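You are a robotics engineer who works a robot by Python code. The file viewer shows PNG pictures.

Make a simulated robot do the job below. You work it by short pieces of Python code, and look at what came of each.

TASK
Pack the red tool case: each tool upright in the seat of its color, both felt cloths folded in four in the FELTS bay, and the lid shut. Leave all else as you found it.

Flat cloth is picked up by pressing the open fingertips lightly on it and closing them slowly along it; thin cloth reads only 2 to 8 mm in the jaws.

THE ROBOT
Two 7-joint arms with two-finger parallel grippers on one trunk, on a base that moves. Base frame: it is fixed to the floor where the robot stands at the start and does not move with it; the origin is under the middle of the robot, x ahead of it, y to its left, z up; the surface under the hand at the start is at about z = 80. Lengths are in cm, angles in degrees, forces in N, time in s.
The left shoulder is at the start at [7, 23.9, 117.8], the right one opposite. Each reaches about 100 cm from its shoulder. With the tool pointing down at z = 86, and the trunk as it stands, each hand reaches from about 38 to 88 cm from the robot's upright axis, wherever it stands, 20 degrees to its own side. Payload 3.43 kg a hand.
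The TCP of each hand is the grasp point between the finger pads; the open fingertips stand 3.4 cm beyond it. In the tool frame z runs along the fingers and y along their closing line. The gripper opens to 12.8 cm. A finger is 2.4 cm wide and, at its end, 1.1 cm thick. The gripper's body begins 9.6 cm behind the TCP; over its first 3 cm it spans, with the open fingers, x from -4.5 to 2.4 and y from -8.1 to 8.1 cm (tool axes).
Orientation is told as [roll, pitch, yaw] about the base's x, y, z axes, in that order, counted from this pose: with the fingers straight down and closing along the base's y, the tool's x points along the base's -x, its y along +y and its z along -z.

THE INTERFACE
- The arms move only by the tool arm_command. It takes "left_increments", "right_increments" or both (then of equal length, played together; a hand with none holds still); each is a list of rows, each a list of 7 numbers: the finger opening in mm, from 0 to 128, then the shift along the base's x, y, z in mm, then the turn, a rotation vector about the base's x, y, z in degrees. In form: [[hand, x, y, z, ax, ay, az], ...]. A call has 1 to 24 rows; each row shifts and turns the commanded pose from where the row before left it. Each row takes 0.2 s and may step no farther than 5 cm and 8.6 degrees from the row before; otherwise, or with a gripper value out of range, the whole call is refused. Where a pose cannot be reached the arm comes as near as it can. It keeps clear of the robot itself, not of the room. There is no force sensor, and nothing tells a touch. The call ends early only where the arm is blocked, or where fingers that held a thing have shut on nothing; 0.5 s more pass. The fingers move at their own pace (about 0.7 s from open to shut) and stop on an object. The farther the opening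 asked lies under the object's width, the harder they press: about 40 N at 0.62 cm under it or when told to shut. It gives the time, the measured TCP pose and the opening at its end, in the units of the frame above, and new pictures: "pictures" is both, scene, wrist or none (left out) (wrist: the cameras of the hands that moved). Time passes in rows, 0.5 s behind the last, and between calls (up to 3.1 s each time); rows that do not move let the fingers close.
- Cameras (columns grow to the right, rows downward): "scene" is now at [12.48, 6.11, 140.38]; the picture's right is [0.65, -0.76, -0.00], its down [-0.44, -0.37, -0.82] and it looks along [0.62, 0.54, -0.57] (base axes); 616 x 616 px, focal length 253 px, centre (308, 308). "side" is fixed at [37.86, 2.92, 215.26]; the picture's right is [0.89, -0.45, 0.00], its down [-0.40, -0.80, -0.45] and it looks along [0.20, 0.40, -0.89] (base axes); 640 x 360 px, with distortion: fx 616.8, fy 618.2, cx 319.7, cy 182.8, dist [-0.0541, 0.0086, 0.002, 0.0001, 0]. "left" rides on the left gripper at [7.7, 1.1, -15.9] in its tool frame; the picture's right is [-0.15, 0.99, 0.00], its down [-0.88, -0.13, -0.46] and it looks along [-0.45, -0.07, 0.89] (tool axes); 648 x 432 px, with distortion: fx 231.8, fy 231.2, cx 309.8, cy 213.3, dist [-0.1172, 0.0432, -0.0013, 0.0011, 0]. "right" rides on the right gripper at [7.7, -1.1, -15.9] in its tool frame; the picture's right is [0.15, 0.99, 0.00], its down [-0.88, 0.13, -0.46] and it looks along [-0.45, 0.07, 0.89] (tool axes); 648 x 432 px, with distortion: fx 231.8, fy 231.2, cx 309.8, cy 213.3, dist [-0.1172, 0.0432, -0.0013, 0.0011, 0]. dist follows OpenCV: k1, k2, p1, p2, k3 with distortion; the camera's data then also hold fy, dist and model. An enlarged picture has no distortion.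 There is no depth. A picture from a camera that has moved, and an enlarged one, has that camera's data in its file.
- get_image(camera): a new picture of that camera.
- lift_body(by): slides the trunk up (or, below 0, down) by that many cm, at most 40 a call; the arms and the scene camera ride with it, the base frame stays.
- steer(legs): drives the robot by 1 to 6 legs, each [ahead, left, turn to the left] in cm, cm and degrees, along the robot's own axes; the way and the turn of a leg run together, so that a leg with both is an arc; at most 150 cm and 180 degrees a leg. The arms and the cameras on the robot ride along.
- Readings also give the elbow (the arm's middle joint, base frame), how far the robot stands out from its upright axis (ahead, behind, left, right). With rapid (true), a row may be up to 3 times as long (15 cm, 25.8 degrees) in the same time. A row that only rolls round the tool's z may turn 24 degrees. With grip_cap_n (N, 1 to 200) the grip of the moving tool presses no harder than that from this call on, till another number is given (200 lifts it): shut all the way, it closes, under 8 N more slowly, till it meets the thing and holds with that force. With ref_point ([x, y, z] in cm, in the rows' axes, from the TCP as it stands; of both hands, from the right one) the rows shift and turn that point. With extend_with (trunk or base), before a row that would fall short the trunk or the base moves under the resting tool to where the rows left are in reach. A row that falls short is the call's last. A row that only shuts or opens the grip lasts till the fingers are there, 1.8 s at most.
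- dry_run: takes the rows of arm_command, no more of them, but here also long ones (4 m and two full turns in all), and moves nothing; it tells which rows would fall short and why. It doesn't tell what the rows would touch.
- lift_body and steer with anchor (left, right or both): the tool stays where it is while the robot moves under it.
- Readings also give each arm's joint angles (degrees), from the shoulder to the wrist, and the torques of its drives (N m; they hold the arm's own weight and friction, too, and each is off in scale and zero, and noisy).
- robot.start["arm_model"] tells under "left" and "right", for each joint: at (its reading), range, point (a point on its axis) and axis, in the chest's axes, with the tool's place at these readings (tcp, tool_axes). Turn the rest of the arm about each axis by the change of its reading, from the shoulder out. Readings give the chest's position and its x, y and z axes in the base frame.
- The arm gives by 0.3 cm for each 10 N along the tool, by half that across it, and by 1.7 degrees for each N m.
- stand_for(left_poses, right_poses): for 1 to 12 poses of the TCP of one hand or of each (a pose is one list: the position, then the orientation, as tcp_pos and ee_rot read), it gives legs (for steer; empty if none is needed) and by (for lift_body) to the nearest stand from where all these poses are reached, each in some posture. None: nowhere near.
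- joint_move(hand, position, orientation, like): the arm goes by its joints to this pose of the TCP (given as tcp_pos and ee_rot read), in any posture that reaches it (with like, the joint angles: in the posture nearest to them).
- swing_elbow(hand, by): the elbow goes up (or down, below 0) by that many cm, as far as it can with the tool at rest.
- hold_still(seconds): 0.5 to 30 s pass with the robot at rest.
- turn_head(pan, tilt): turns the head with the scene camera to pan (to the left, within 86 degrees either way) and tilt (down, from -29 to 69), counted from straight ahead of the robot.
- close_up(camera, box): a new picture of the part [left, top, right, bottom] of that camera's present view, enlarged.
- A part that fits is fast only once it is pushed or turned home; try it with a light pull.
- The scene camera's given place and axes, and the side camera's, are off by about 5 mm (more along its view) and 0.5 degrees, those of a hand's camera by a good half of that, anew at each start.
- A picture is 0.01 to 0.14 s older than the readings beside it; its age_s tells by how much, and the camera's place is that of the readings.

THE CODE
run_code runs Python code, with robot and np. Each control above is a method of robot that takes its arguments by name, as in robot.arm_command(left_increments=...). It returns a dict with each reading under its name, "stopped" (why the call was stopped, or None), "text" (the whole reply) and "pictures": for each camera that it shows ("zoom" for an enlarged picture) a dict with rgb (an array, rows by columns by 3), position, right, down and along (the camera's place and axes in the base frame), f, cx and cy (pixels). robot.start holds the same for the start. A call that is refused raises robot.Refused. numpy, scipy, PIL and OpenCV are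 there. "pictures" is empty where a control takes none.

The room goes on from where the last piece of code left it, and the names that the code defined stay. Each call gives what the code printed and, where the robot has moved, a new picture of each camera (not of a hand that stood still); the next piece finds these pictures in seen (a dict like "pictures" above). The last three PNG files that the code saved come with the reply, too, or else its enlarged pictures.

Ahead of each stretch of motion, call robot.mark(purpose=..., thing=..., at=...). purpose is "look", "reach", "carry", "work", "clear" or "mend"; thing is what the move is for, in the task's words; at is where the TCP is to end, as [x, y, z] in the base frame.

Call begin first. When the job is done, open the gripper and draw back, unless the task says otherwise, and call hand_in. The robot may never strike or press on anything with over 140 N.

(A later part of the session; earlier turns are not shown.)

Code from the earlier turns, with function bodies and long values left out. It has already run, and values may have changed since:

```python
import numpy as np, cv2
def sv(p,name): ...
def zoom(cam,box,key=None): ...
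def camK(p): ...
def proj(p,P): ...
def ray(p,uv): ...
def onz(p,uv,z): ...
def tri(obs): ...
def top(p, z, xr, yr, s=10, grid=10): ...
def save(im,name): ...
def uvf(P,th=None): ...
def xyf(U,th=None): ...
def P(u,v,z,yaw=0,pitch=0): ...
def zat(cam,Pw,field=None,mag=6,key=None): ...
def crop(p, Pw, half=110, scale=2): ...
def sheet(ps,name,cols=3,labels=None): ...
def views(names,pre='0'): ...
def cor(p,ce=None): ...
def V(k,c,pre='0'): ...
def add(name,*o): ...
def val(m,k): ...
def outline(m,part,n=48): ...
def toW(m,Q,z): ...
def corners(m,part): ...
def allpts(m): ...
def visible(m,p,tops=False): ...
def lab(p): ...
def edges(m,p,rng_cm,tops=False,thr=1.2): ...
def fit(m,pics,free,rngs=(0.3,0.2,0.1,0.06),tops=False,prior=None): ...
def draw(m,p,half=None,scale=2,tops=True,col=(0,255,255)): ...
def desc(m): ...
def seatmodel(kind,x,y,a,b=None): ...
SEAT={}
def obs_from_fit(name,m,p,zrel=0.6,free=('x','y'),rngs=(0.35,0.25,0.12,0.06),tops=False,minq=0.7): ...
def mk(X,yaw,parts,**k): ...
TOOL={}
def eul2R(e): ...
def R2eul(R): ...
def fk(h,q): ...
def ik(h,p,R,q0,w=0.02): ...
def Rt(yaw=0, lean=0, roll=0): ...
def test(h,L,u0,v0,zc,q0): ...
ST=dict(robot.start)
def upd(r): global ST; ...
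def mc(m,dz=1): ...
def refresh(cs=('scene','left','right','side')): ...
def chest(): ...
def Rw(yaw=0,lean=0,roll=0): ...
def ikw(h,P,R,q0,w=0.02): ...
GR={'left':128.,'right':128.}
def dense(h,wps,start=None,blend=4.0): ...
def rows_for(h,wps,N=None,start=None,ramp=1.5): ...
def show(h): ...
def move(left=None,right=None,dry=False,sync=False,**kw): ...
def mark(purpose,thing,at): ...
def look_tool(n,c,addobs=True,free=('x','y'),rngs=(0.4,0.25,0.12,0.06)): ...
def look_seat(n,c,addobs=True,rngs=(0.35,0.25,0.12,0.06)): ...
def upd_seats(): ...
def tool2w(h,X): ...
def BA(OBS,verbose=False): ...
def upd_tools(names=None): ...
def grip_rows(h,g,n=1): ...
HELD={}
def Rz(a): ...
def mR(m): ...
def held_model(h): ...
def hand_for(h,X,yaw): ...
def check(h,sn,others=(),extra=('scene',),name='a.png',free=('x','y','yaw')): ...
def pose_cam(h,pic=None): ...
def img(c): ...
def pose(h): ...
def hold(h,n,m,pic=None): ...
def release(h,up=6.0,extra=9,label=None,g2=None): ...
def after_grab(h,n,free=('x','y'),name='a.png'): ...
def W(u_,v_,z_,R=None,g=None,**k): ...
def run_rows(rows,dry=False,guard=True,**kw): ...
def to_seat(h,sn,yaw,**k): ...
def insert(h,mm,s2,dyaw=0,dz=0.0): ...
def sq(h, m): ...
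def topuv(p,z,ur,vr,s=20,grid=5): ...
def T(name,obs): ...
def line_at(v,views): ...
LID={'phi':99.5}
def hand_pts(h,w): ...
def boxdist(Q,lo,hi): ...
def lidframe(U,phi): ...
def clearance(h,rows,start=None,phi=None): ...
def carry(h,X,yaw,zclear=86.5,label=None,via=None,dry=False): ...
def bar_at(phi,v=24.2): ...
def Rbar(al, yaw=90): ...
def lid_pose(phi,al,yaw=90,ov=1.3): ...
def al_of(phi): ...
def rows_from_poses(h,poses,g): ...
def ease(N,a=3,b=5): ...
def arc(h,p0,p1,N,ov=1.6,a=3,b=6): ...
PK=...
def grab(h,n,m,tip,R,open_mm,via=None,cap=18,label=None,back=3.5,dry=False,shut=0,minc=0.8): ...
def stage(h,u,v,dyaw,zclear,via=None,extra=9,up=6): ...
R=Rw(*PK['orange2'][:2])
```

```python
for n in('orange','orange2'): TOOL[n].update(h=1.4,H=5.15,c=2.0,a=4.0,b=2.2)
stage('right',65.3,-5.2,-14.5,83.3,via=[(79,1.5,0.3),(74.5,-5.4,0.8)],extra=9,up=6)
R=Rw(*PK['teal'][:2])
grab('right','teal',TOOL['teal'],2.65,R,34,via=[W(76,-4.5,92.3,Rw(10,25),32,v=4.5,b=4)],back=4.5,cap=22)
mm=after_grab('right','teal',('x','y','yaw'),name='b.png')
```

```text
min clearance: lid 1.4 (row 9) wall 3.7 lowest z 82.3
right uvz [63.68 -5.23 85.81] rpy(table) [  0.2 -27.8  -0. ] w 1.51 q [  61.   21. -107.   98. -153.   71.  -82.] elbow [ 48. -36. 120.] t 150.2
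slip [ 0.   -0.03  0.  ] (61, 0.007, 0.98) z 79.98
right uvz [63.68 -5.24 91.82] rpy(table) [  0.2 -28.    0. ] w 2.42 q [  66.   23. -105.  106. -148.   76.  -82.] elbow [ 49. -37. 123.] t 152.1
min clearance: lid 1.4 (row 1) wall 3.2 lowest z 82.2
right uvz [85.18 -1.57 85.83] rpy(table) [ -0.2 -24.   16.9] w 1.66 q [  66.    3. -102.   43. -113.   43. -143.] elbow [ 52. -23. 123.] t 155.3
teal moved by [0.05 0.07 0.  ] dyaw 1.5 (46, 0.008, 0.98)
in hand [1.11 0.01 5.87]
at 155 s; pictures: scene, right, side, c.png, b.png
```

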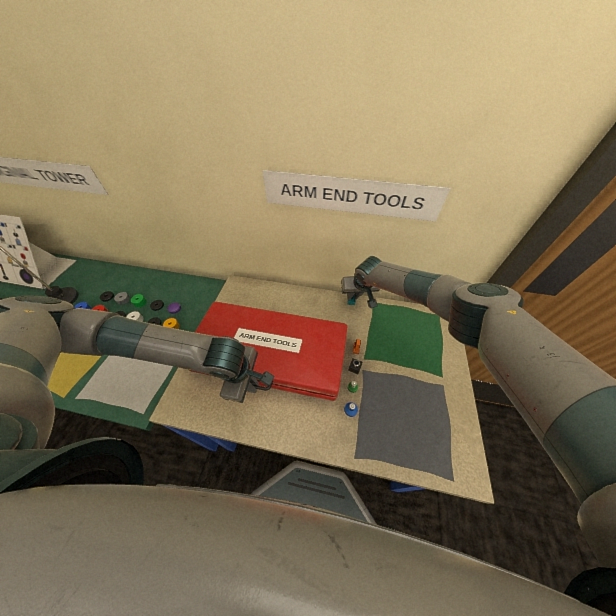

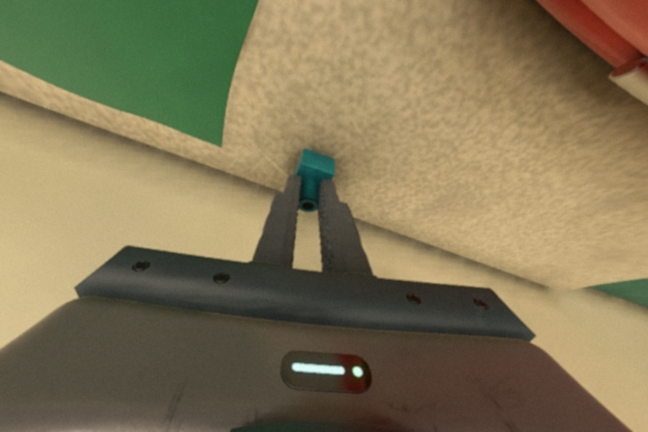

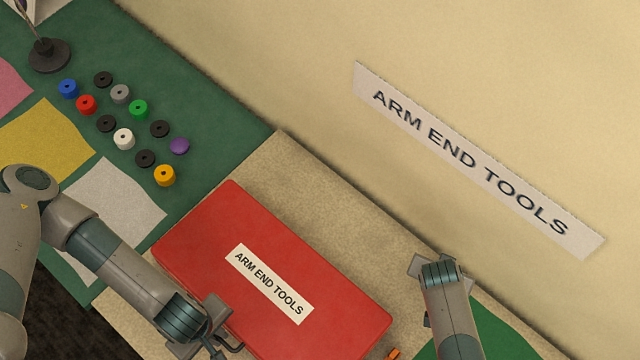

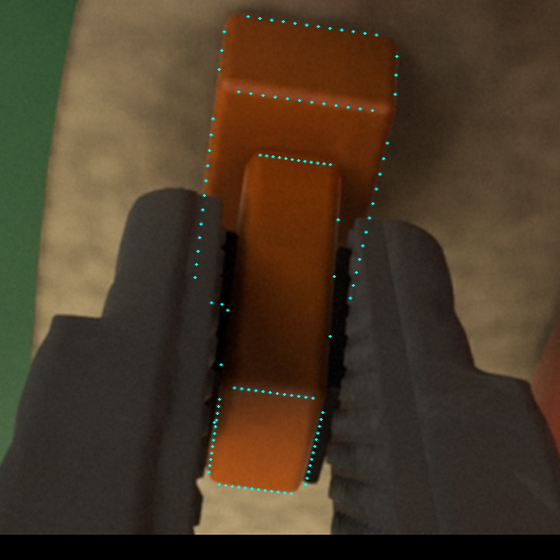

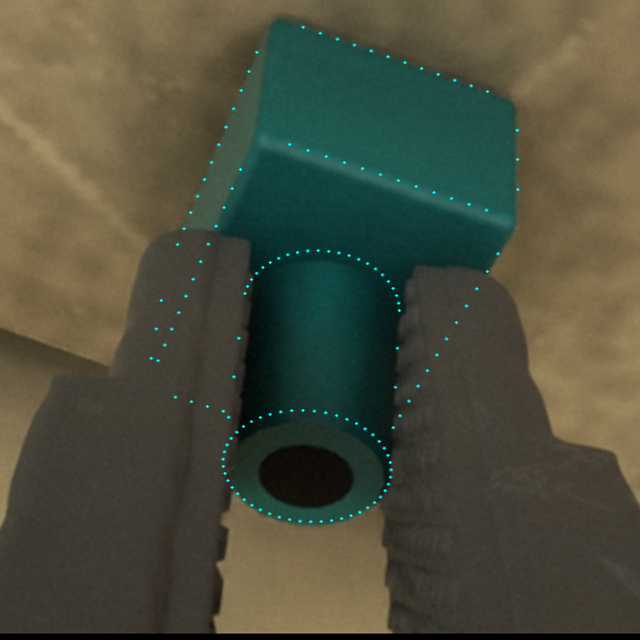

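```python
hm=held_model('right'); p,R=pose('right')
P1,R1=hand_for('right',xyf([56,-19,87.5]),hm['yaw']-45); P0,R0_=hand_for('right',xyf([76,-14,87.5]),hm['yaw']-12)
w=[dict(p=p+[0,0,5],v=3,b=2.5),dict(p=P0,R=R0_,v=4.5,b=5),dict(p=P1,R=R1,v=4.5)]
rows=rows_for('right',w); clearance('right',[[17]+r[1:] for r in rows])
mark('carry','teal tool',P1); run_rows({'right':rows})
for ph in(0,30,60,99): clearance('right',[[17,0,0,0,0,0,0]],phi=ph)
mark('work','lid',lid_pose(99,al_of(99),ov=1.6)[0])
run_rows({'left':rows_from_poses('left',arc('left',2.0,99.0,22,a=4,b=5),0)},grip_cap_n=15); LID['phi']=99.3
refresh()
q=zat('left',xyf(bar_at(99.5)),mag=3.5); im=q['rgb'].copy()
for v in np.arange(20,29,1.):
    a,b=proj(cor(q),xyf(bar_at(99.5,v))); cv2.circle(im,(int(a),int(b)),2,(0,255,255),-1)
sheet([im,zat('scene',xyf([58,14,82]),mag=5)],'a.png')
```

```text
min clearance: lid 7.5 (row 0) wall 3.3 lowest z 83.1
right uvz [ 54.69 -18.4   93.24] rpy(table) [ -0.1 -24.  -28.1] w 1.66 q [  61.   37. -102.  123. -146.   92.  -59.] elbow [ 44. -47. 123.] t 158.2
min clearance: lid 14.9 (row 0) wall 32.8 lowest z 89.6
min clearance: lid 7.6 (row 0) wall 32.8 lowest z 89.6
min clearance: lid 8.8 (row 0) wall 32.8 lowest z 89.6
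min clearance: lid 18.1 (row 0) wall 32.8 lowest z 89.6
left uvz [ 77.53  24.14 112.79] rpy(table) [ 2.1 -0.2 89.8] w 0.99 q [ 82.  32. -81.  74. -97.  94. -48.] elbow [ 51.  44. 136.] t 163.2
at 163 s; pictures: scene, right, left, side, a.png
```

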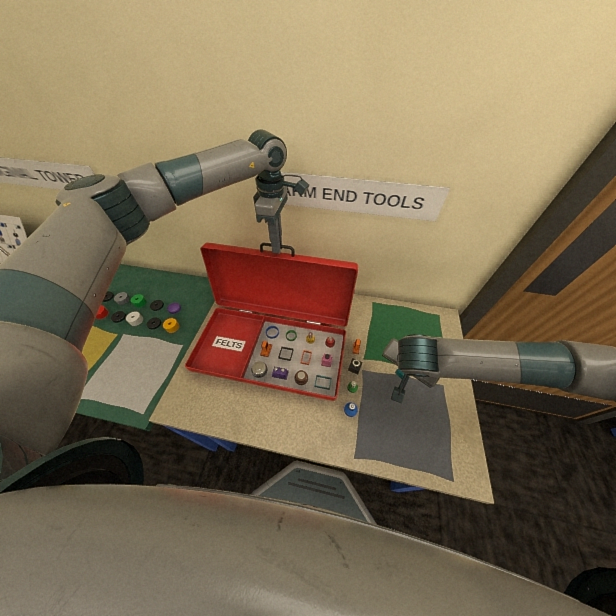

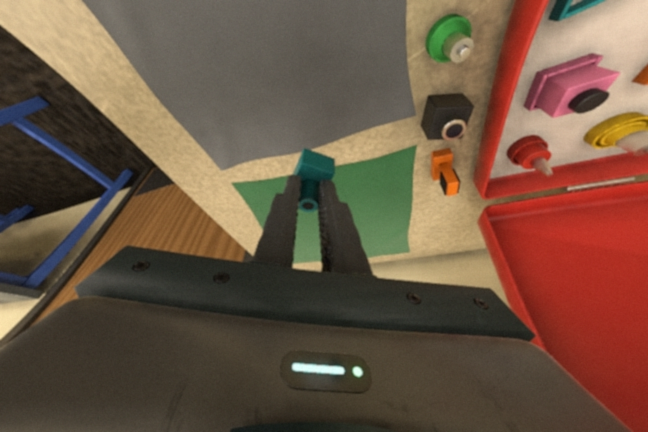

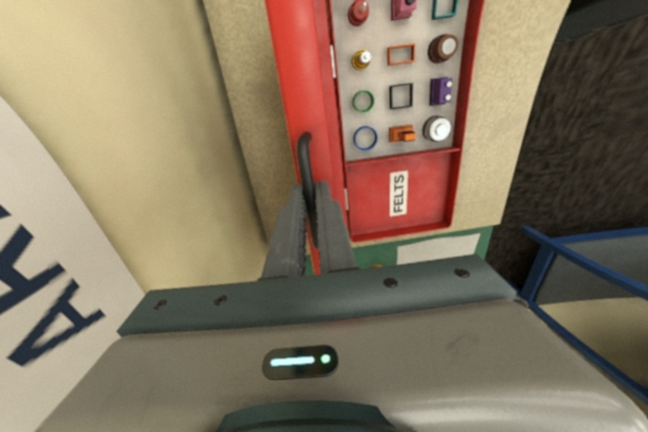

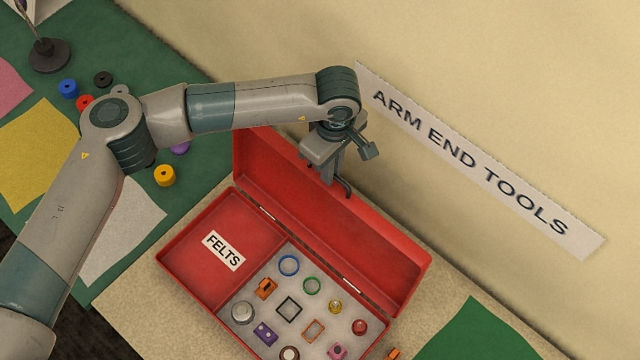

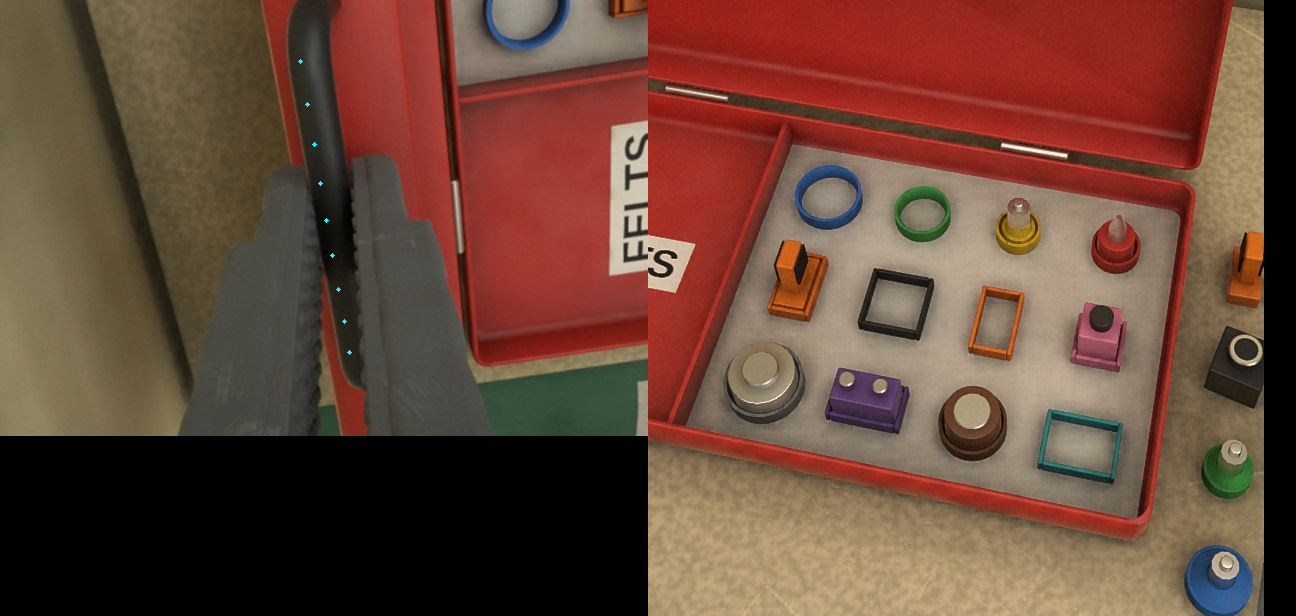

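```python
p,R=pose('left'); GR['left']=30
w=[dict(p=p+[0,0,5],g=30,v=3,b=2.5),W(65,34,119,Rw(75),40,v=4.5,b=6),W(52,42,112,Rw(60),40,v=4.5)]
rows=grip_rows('left',30)+rows_for('left',w); clearance('left',rows)
mark('clear','lid',xyf([52,42,112])); run_rows({'left':rows})
refresh()
for n in('blue','green','black','orangeR','teal'): look_seat(n,'scene',addobs=False)
for n in('black','orange2','green','blue'):
    f,q=look_tool(n,'scene',addobs=False,free=('x','y')+(('yaw',) if 'b' in TOOL[n] else ())); TOOL[n].update(z=80.02)
hm=held_model('right'); print(hm['yaw'])
s=SEAT['teal']; carry('right',[s['x'],s['y'],s['z']+1.8],-68.5,zclear=87.5,dry=True)
```

```text
min clearance: lid 0.8 (row 0) wall 5.3 lowest z 108.6
left uvz [ 51.96  42.   111.94] rpy(table) [-0.4 -0.1 59.9] w 3.99 q [ 75.  75. -81. 124. -97.  87. -72.] elbow [ 27.  65. 138.] t 167.0
scene seat blue d [-0.08 -0.04  0.  ] (42, 0.018, 0.76)
scene seat green d [-0.07 -0.02  0.  ] (48, 0.017, 0.88)
scene seat black d [-0.02  0.02  0.  ] (88, 0.005, 1.0)
scene seat orangeR d [-0.03  0.03  0.  ] (82, 0.006, 1.0)
scene seat teal d [-0.02 -0.01  0.  ] (52, 0.004, 0.92)
scene black d [-0.07  0.11  0.  ] yaw 8.4 (93, 0.017, 0.9)
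scene orange2 d [-0.22 -0.01  0.  ] yaw 21.2 (70, 0.008, 0.77)
scene green d [-0.18 -0.03  0.  ] yaw -27.8 (110, 0.006, 0.99)
scene blue d [-0.01 -0.04  0.  ] yaw -19.9 (105, 0.005, 0.99)
-19.0807362934578
min clearance: lid 14.8 (row 3) wall 32.5 lowest z 84.6
dry 11 rows: every row is in reach
at 167 s; pictures: scene, left, side, 566_zoom.png, 567_zoom.png, 568_zoom.png
```

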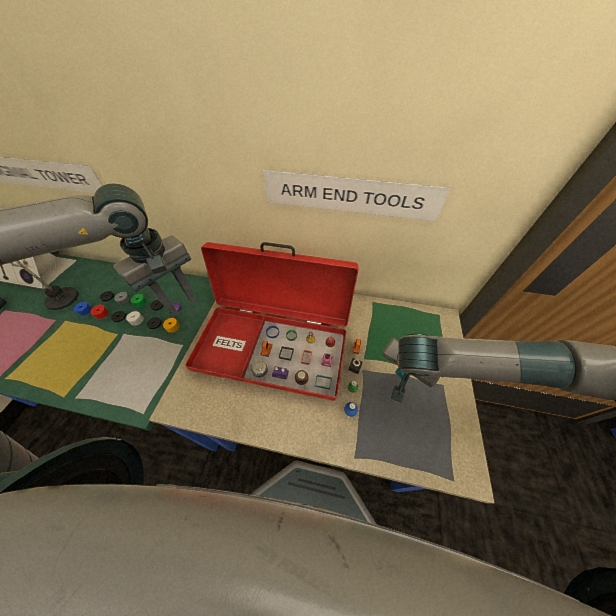

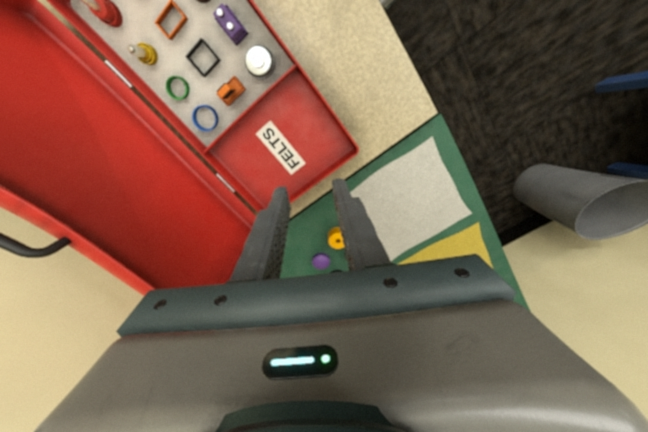

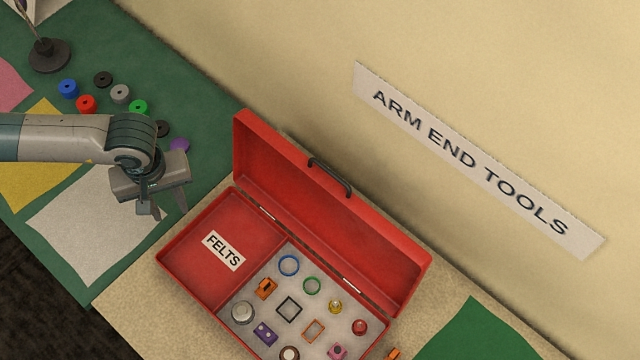

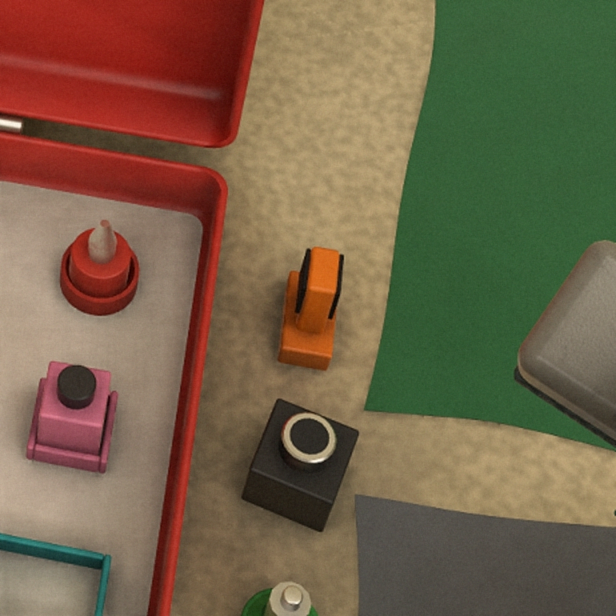

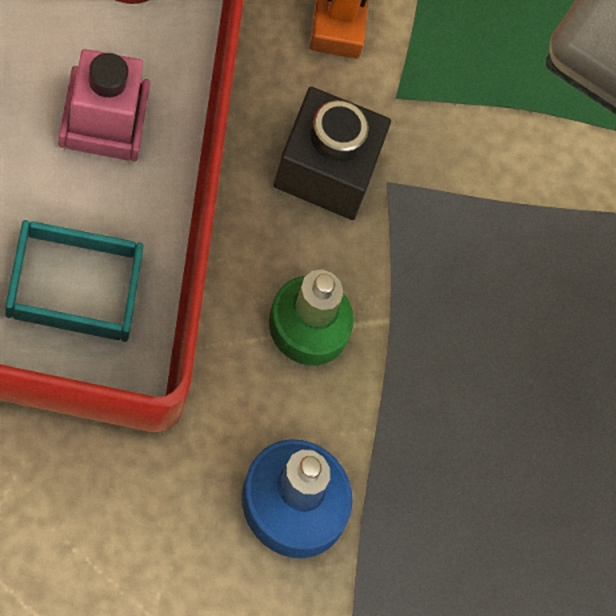

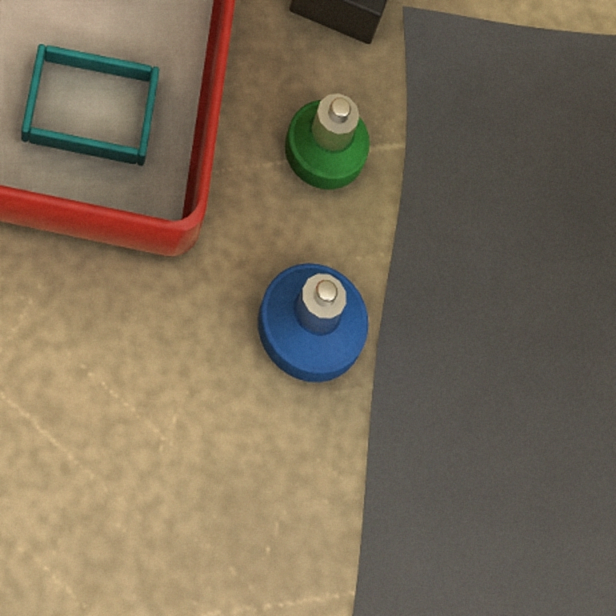

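```python
to_seat('right','teal',-68.5,zclear=87.5)
mm,s2=check('right','teal',['orangeR','black'],extra=('scene','left'))
```

```text
min clearance: lid 14.8 (row 3) wall 32.5 lowest z 84.6
right uvz [50.11  5.49 88.13] rpy(table) [ -0.2 -24.  -77.3] w 1.66 q [  64.   -5. -110.   87. -117.   97.   -2.] elbow [ 50. -17. 121.] t 169.8
tool vs expected [-0.02 -0.02  0.  ] dyaw -0.4 tilt -0.1 -0.0 (34, 0.007, 1.0)
right seat orangeR d [-0.04 -0.01  0.  ] (82, 0.007, 1.0)
right seat black d [-0.04  0.02  0.  ] (55, 0.011, 0.95)
seat shift [-0.04  0.    0.  ]  tool->seat (u,v,z) [-0.04  0.   -1.75] yaw off 0.2
at 170 s; pictures: scene, right, side, a.png
```

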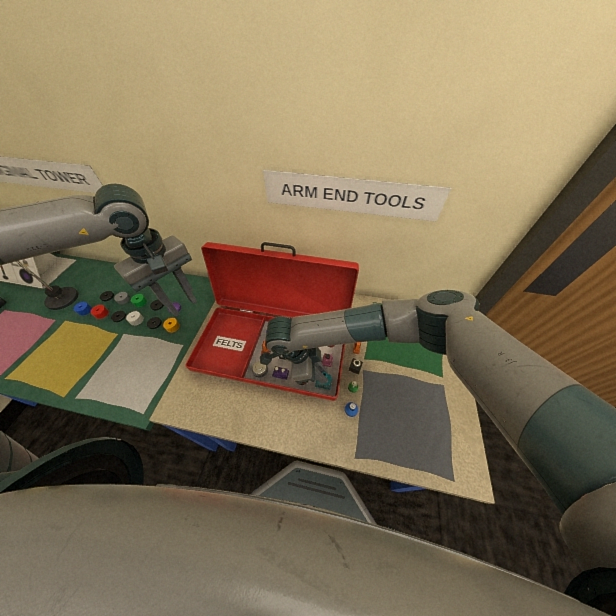

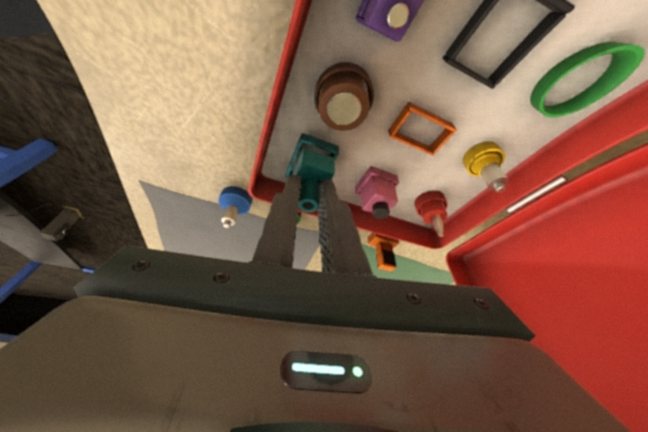

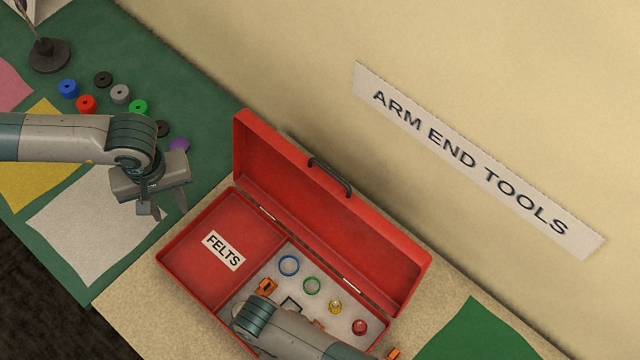

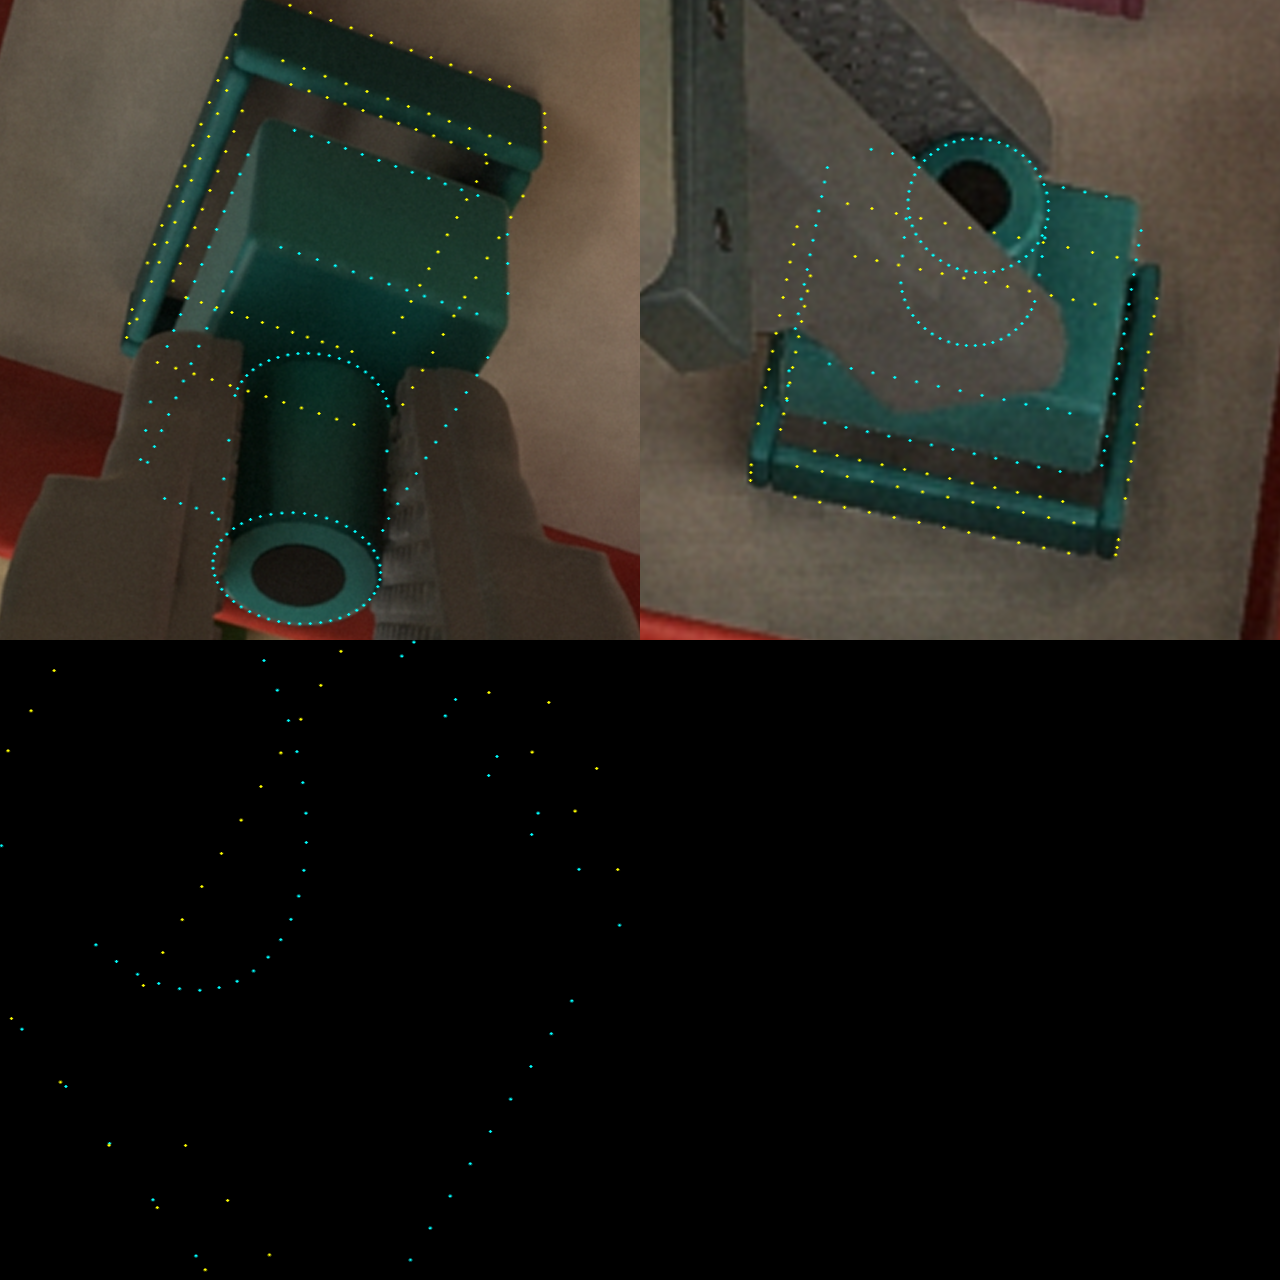

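```python
insert('right',mm,s2,dz=0.05)
release('right',extra=10,up=6)
def relocate(n,cams_=('scene',)):
    refresh(cams_); m=TOOL[n]; m.update(z=80.02,tx=0,ty=0)
    f=fit(m,[zat(c,mc(m,2)) for c in cams_],['x','y']+(['yaw'] if 'b' in m else []),(0.35,0.2,0.12,0.06),True)
    print(n,'relocated',uvf(mc(f))-uvf(mc(m)),'dyaw %.1f'%(f['yaw']-m['yaw']),f['q'])
    if f['q'][2]>0.7: m.update(x=f['x'],y=f['y'],yaw=f['yaw'])
    return m
m=TOOL['orange2']; m['x']-=0.1; m['y']-=0.04; U=uvf(mc(m)); R=Rw(m['yaw']-21.5,0)
grab('right','orange2',m,2.6,R,34,via=[W(U[0]-1,U[1],93,R,34,v=4.5,b=2.5)],cap=20,label='orange tool')
mm=after_grab('right','orange2',('x','y','yaw'),name='b.png')
mm=sq('right',mm); hold('right','orange2',mm)
if 1.3<ST['right_gripper_width']<1.7:
    to_seat('right','orangeR',21.5,zclear=87.3,label='orange tool')
    mm,s2=check('right','orangeR',['black','green'],free=('x','y'))
```

```text
right uvz [50.04  5.52 86.46] rpy(table) [ -0.2 -24.1 -77.3] w 1.66 q [  63.   -5. -111.   85. -118.   95.   -3.] elbow [ 50. -17. 120.] t 171.2
reached - aimed [-0.03  0.03  0.03]
slip [ 0.   -0.02  0.  ] (37, 0.005, 1.0)
right uvz [50.05  5.49 92.44] rpy(table) [ -0.3 -24.2 -77.3] w 2.65 q [  67.   -4. -108.   92. -114.  100.   -0.] elbow [ 52. -18. 124.] t 173.0
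min clearance: lid 2.9 (row 14) wall 20.9 lowest z 82.6
right uvz [65.26 -5.16 85.96] rpy(table) [0.1 0.2 0.6] w 1.51 q [  71.   15. -111.   79. -105.   62. -110.] elbow [ 52. -32. 126.] t 177.7
orange2 moved by [-0.06  0.01  0.  ] dyaw -0.4 (35, 0.002, 0.97)
in hand [ 0.15 -0.02  5.94]
in hand [ 0.15 -0.02  5.94]
min clearance: lid 2.9 (row 0) wall 20.6 lowest z 83.5
right uvz [57.87 11.25 88.38] rpy(table) [0.2 0.1 0.5] w 1.51 q [  71.   -1. -110.   79. -107.   68.  -94.] elbow [ 53. -20. 126.] t 180.3
tool vs expected [-0.06 -0.    0.  ] dyaw 0.0 tilt 0.0 -0.1 (50, 0.006, 0.96)
right seat black d [-0.06  0.02  0.  ] (72, 0.009, 0.94)
right seat green d [-0.08  0.02  0.  ] (19, 0.006, 1.0)
seat shift [-0.07  0.02  0.  ]  tool->seat (u,v,z) [ 0.1   0.   -1.88] yaw off -0.5
at 180 s; pictures: scene, right, side, c.png, b.png, a.png
```

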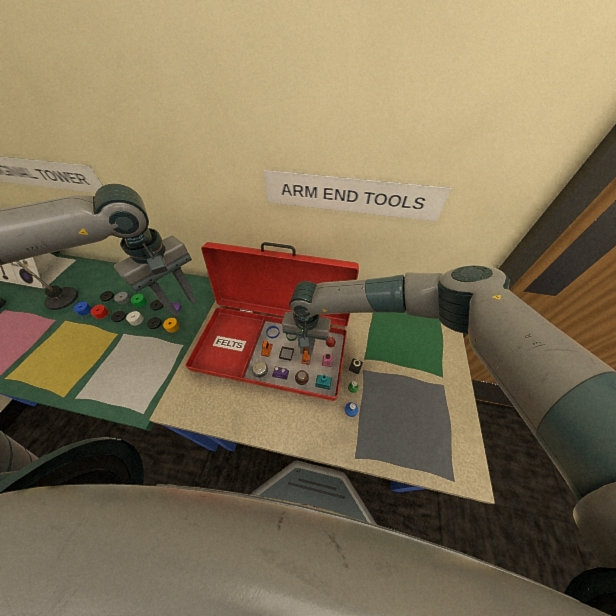

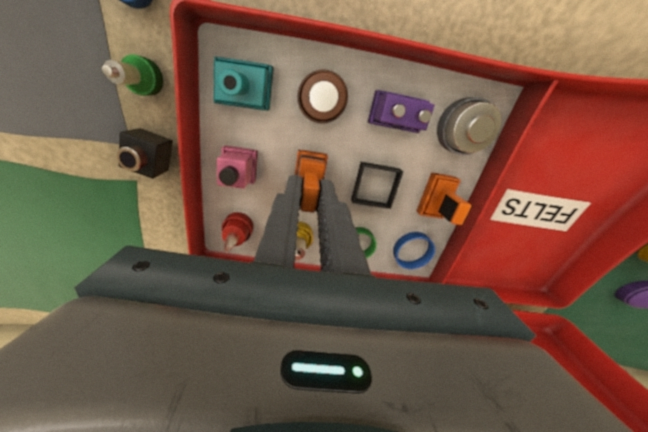

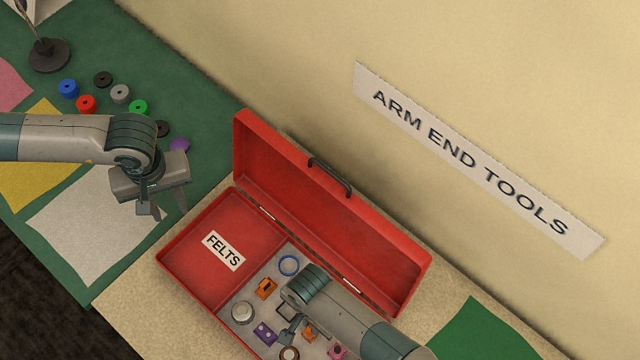

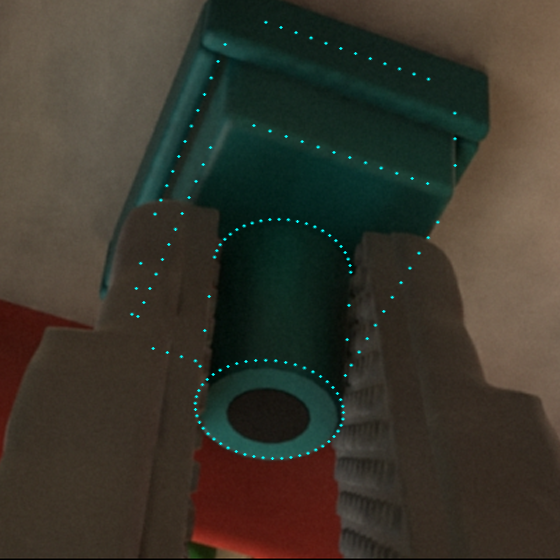

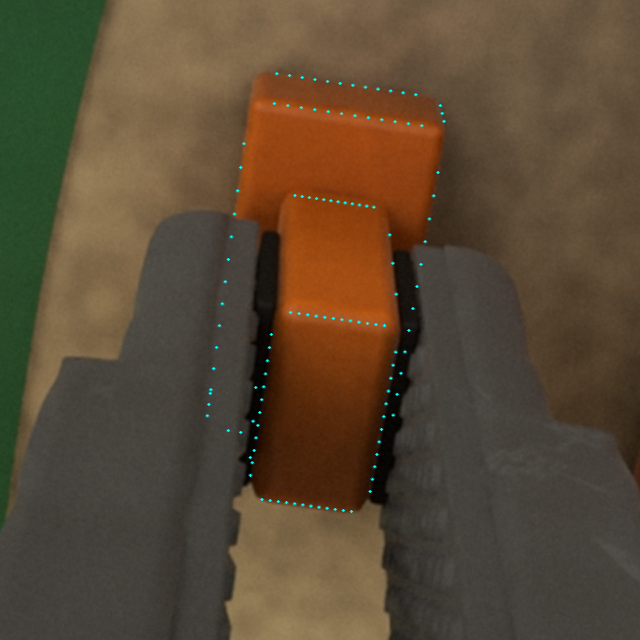

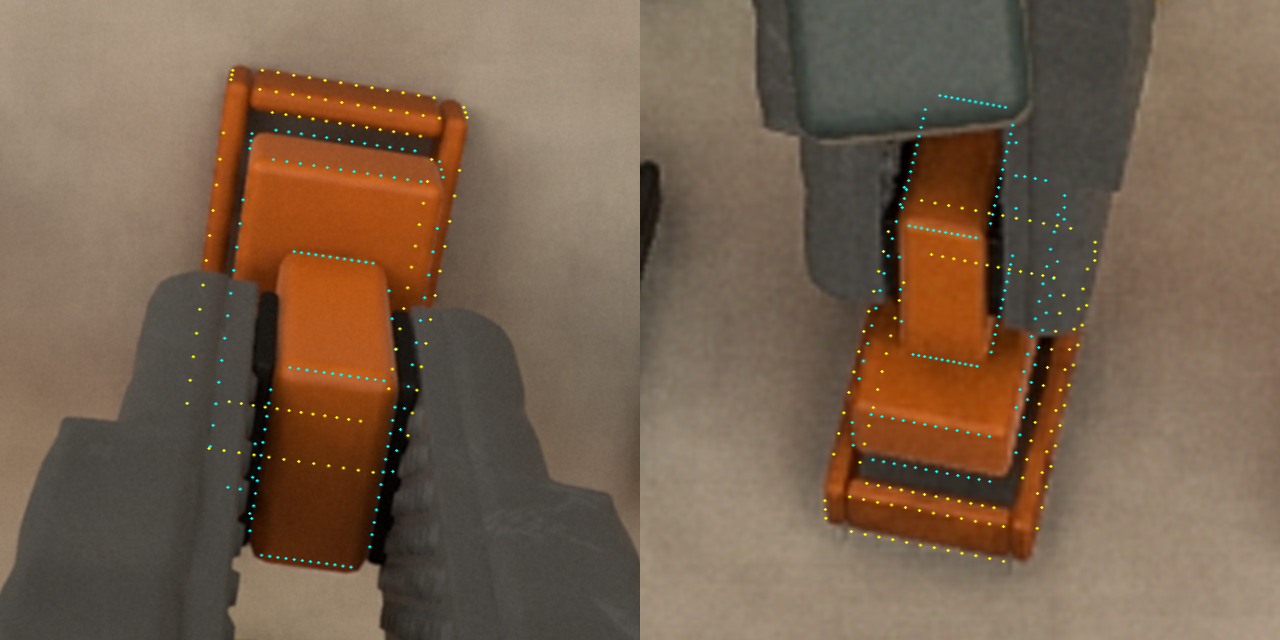

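```python
insert('right',held_model('right'),s2,dyaw=-0.4,dz=0.05)
release('right',up=6,label='orange tool')
m=relocate('black',('scene','right')); U=uvf(mc(m)); R=Rw(m['yaw']-21.5,0)
grab('right','black',m,1.55,R,48,via=[W(U[0],U[1]+0.5,92,R,48,v=4.5,b=2.5)],cap=20)
mm=after_grab('right','black',('x','y','yaw'),name='b.png')
mm=sq('right',mm); hold('right','black',mm)
if 3.2<ST['right_gripper_width']<3.8:
    to_seat('right','black',21.5,zclear=87.3)
    mm,s2=check('right','black',['blue'],free=('x','y'))
```

```text
right uvz [57.98 11.22 86.56] rpy(table) [0.1 0.2 0.1] w 1.51 q [  69.   -2. -110.   77. -107.   67.  -94.] elbow [ 52. -19. 124.] t 181.9
reached - aimed [ 0.08 -0.03  0.01]
slip [0.02 0.01 0.  ] (36, 0.004, 1.0)
right uvz [58.   11.2  92.52] rpy(table) [ 0.1  0.2 -0.4] w 2.42 q [  74.    0. -108.   84. -105.   71.  -91.] elbow [ 54. -20. 128.] t 183.4
black relocated [-0.11  0.05  0.  ] dyaw 0.0 (138, 0.013, 0.72)
min clearance: lid 8.3 (row 7) wall 27.5 lowest z 81.6
right uvz [57.67 -5.45 85.  ] rpy(table) [ -0.    0.2 -13. ] w 3.53 q [  70.   19. -113.   93. -114.   63.  -83.] elbow [ 51. -34. 125.] t 186.4
black moved by [-0.03  0.    0.  ] dyaw -0.1 (58, 0.01, 0.97)
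in hand [-0.07  0.    4.98]
in hand [-0.07  0.    4.98]
min clearance: lid 8.5 (row 0) wall 27.6 lowest z 82.5
right uvz [57.75 18.39 87.29] rpy(table) [ 0.3 -0.1  0.2] w 3.53 q [  68.  -11. -109.   66. -105.   68.  -96.] elbow [ 51. -12. 124.] t 189.3
tool vs expected [0.06 0.01 0.  ] dyaw 0.0 tilt 0.3 -0.3 (63, 0.009, 0.95)
right seat blue d [0.03 0.17 0.  ] (3, 0.004, 1.0)
seat shift [0.03 0.17 0.  ]  tool->seat (u,v,z) [-0.05  0.07 -1.75] yaw off -0.2
at 189 s; pictures: scene, right, side, c.png, b.png, a.png
```

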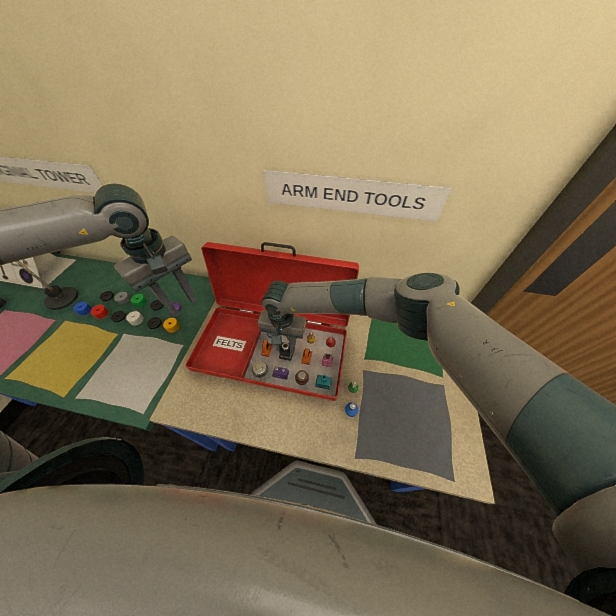

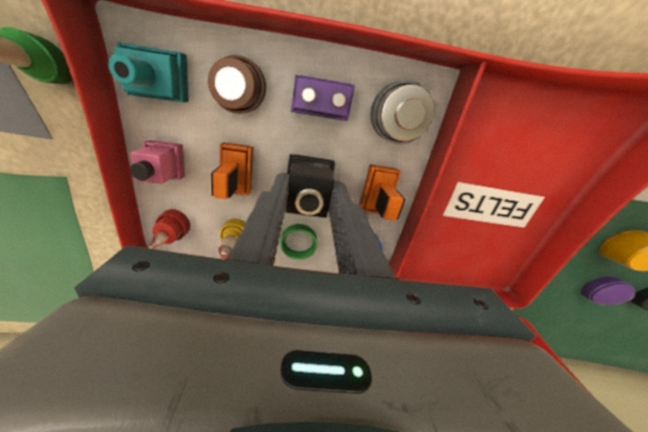

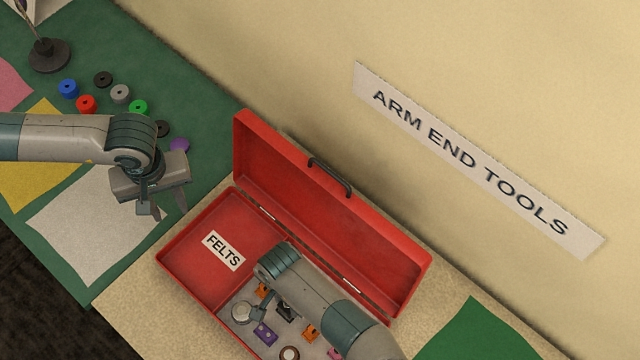

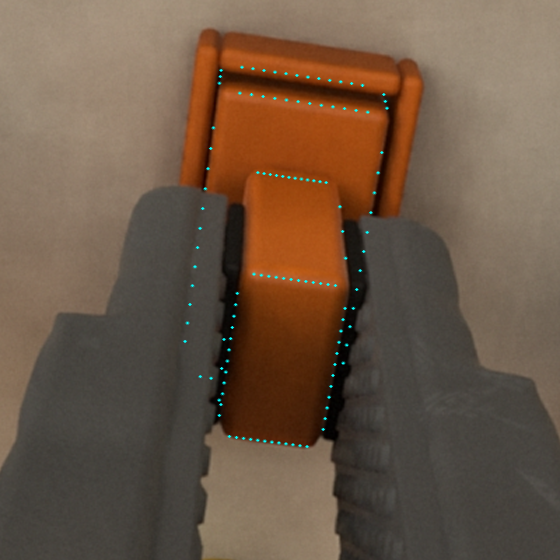

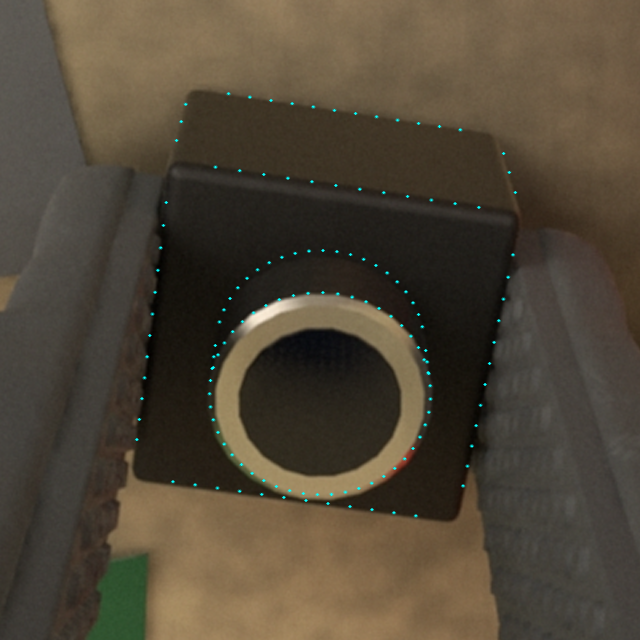

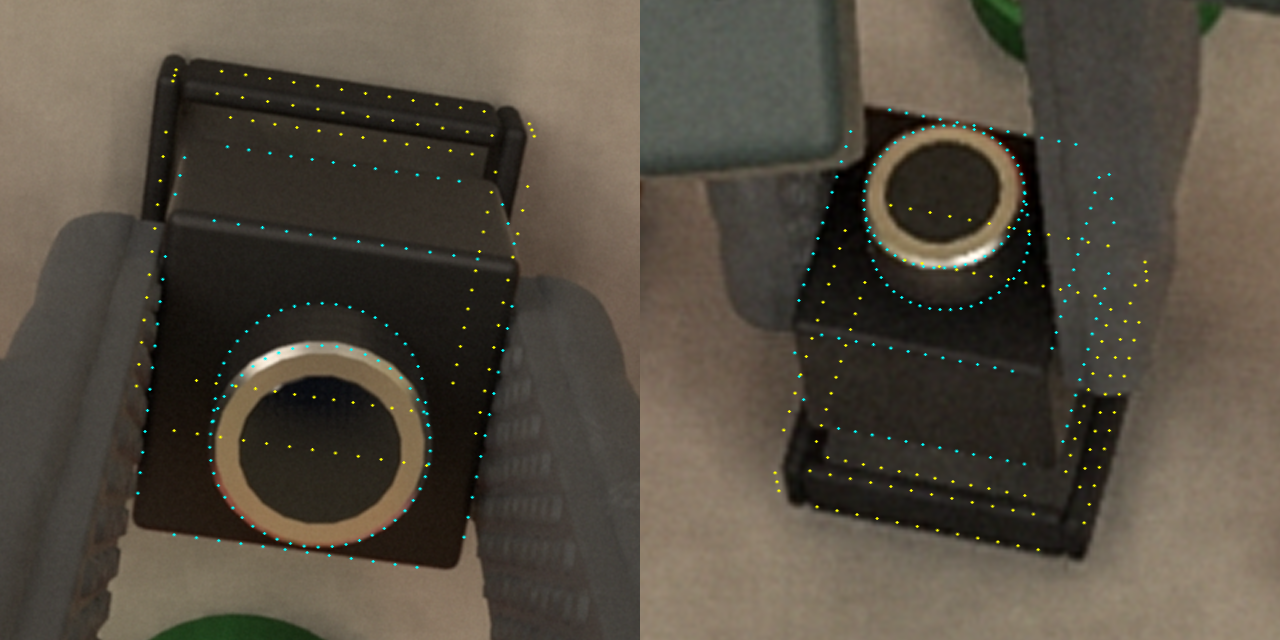

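```python
mm,s2=check('right','black',['green'],free=('x','y'))
print(uvf(mc(s2))-uvf(mc(held_model('right'))))
```

```text
tool vs expected [0.05 0.01 0.  ] dyaw 0.0 tilt 0.3 -0.3 (58, 0.01, 0.95)
right seat green d [-0.09 -0.    0.  ] (34, 0.008, 0.91)
seat shift [-0.09 -0.    0.  ]  tool->seat (u,v,z) [-0.17 -0.1  -1.75] yaw off -0.2
[-0.12 -0.09 -1.75]
at 189 s; pictures: a.png
```

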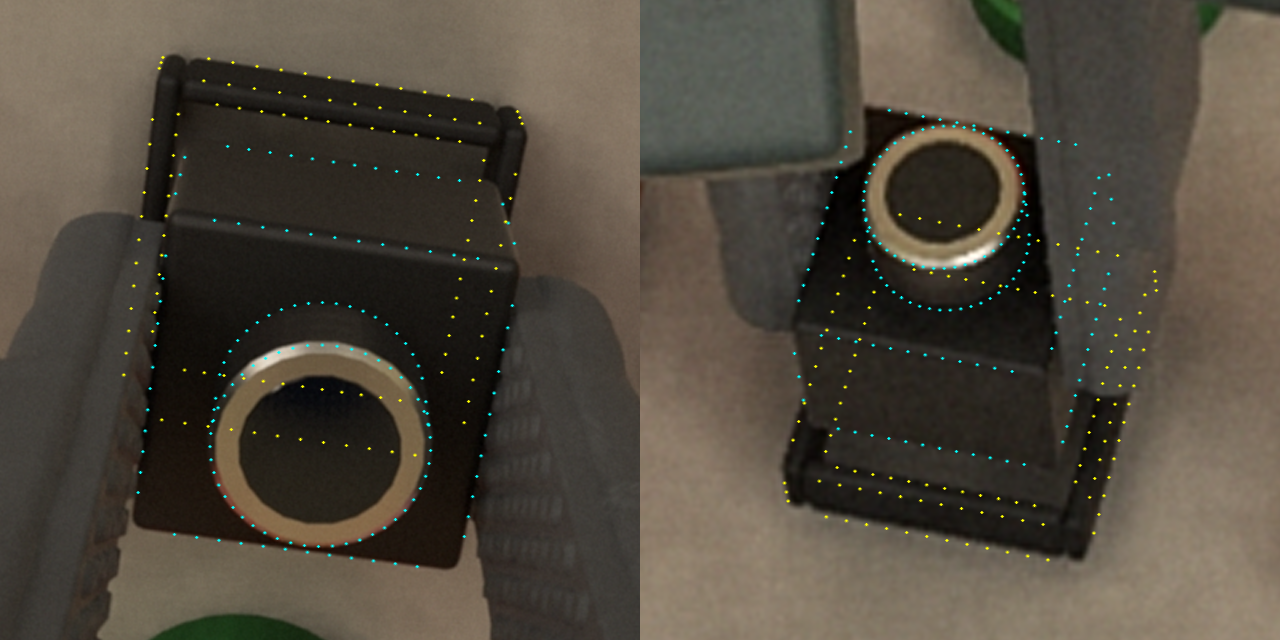

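```python
s2=dict(s2); d=xyf([0.01,0.02,0]); s2['x']+=d[0]; s2['y']+=d[1]
insert('right',held_model('right'),s2,dyaw=-0.2,dz=0.05)
release('right',up=7,extra=8)
m=relocate('green',('scene','right')); U=uvf(mc(m)); R=Rw(20,14)
grab('right','green',m,2.45,R,34,via=[W(U[0]-1,U[1]+0.5,92.5,R,34,v=4.5,b=2.5)],cap=9)
mm=after_grab('right','green',('x','y'),name='b.png'); HELD['right']['t'][1]=0.02
if 1.0<ST['right_gripper_width']<1.6:
    to_seat('right','green',mm['yaw']+5,zclear=87.5)
    mm,s2=check('right','green',['blue'],free=('x','y')); print(uvf(mc(s2))-uvf(mc(held_model('right'))))
```

```text
right uvz [57.63 18.26 85.62] rpy(table) [ 0.3 -0.  -0.3] w 3.53 q [  66.  -11. -110.   64. -106.   67.  -97.] elbow [ 50. -12. 123.] t 190.9
reached - aimed [-0.   -0.06  0.03]
slip [0.05 0.01 0.  ] (70, 0.012, 0.91)
right uvz [57.68 18.23 92.56] rpy(table) [ 0.2  0.  -0.3] w 4.33 q [  73.   -9. -107.   73. -103.   72.  -93.] elbow [ 52. -14. 127.] t 192.8
green relocated [-0.13 -0.02  0.  ] dyaw 0.0 (128, 0.007, 0.92)
min clearance: lid 11.8 (row 0) wall 29.0 lowest z 82.2
right uvz [50.05 -5.59 85.83] rpy(table) [ -0.4 -13.9  20.1] w 1.34 q [  71.   20. -125.  114. -142.   64.  -84.] elbow [ 51. -36. 126.] t 197.2
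green moved by [0.12 0.11 0.  ] dyaw 0.0 (36, 0.008, 0.89)
in hand [0.42 0.06 5.88]
min clearance: lid 3.4 (row 12) wall 21.9 lowest z 83.2
right uvz [64.34 17.92 88.11] rpy(table) [ -0.4 -14.   25. ] w 1.22 q [  73.   -9. -116.   68. -114.   57. -114.] elbow [ 52. -14. 127.] t 200.4
tool vs expected [ 0.01 -0.05  0.  ] dyaw 0.0 tilt 0.1 -0.0 (28, 0.01, 0.96)
right seat blue d [-0.11  0.02  0.  ] (19, 0.01, 1.0)
seat shift [-0.11  0.02  0.  ]  tool->seat (u,v,z) [-0.19  0.08 -1.78] yaw off 44.4
[-0.18  0.03 -1.78]
at 200 s; pictures: scene, right, side, c.png, b.png, a.png
```

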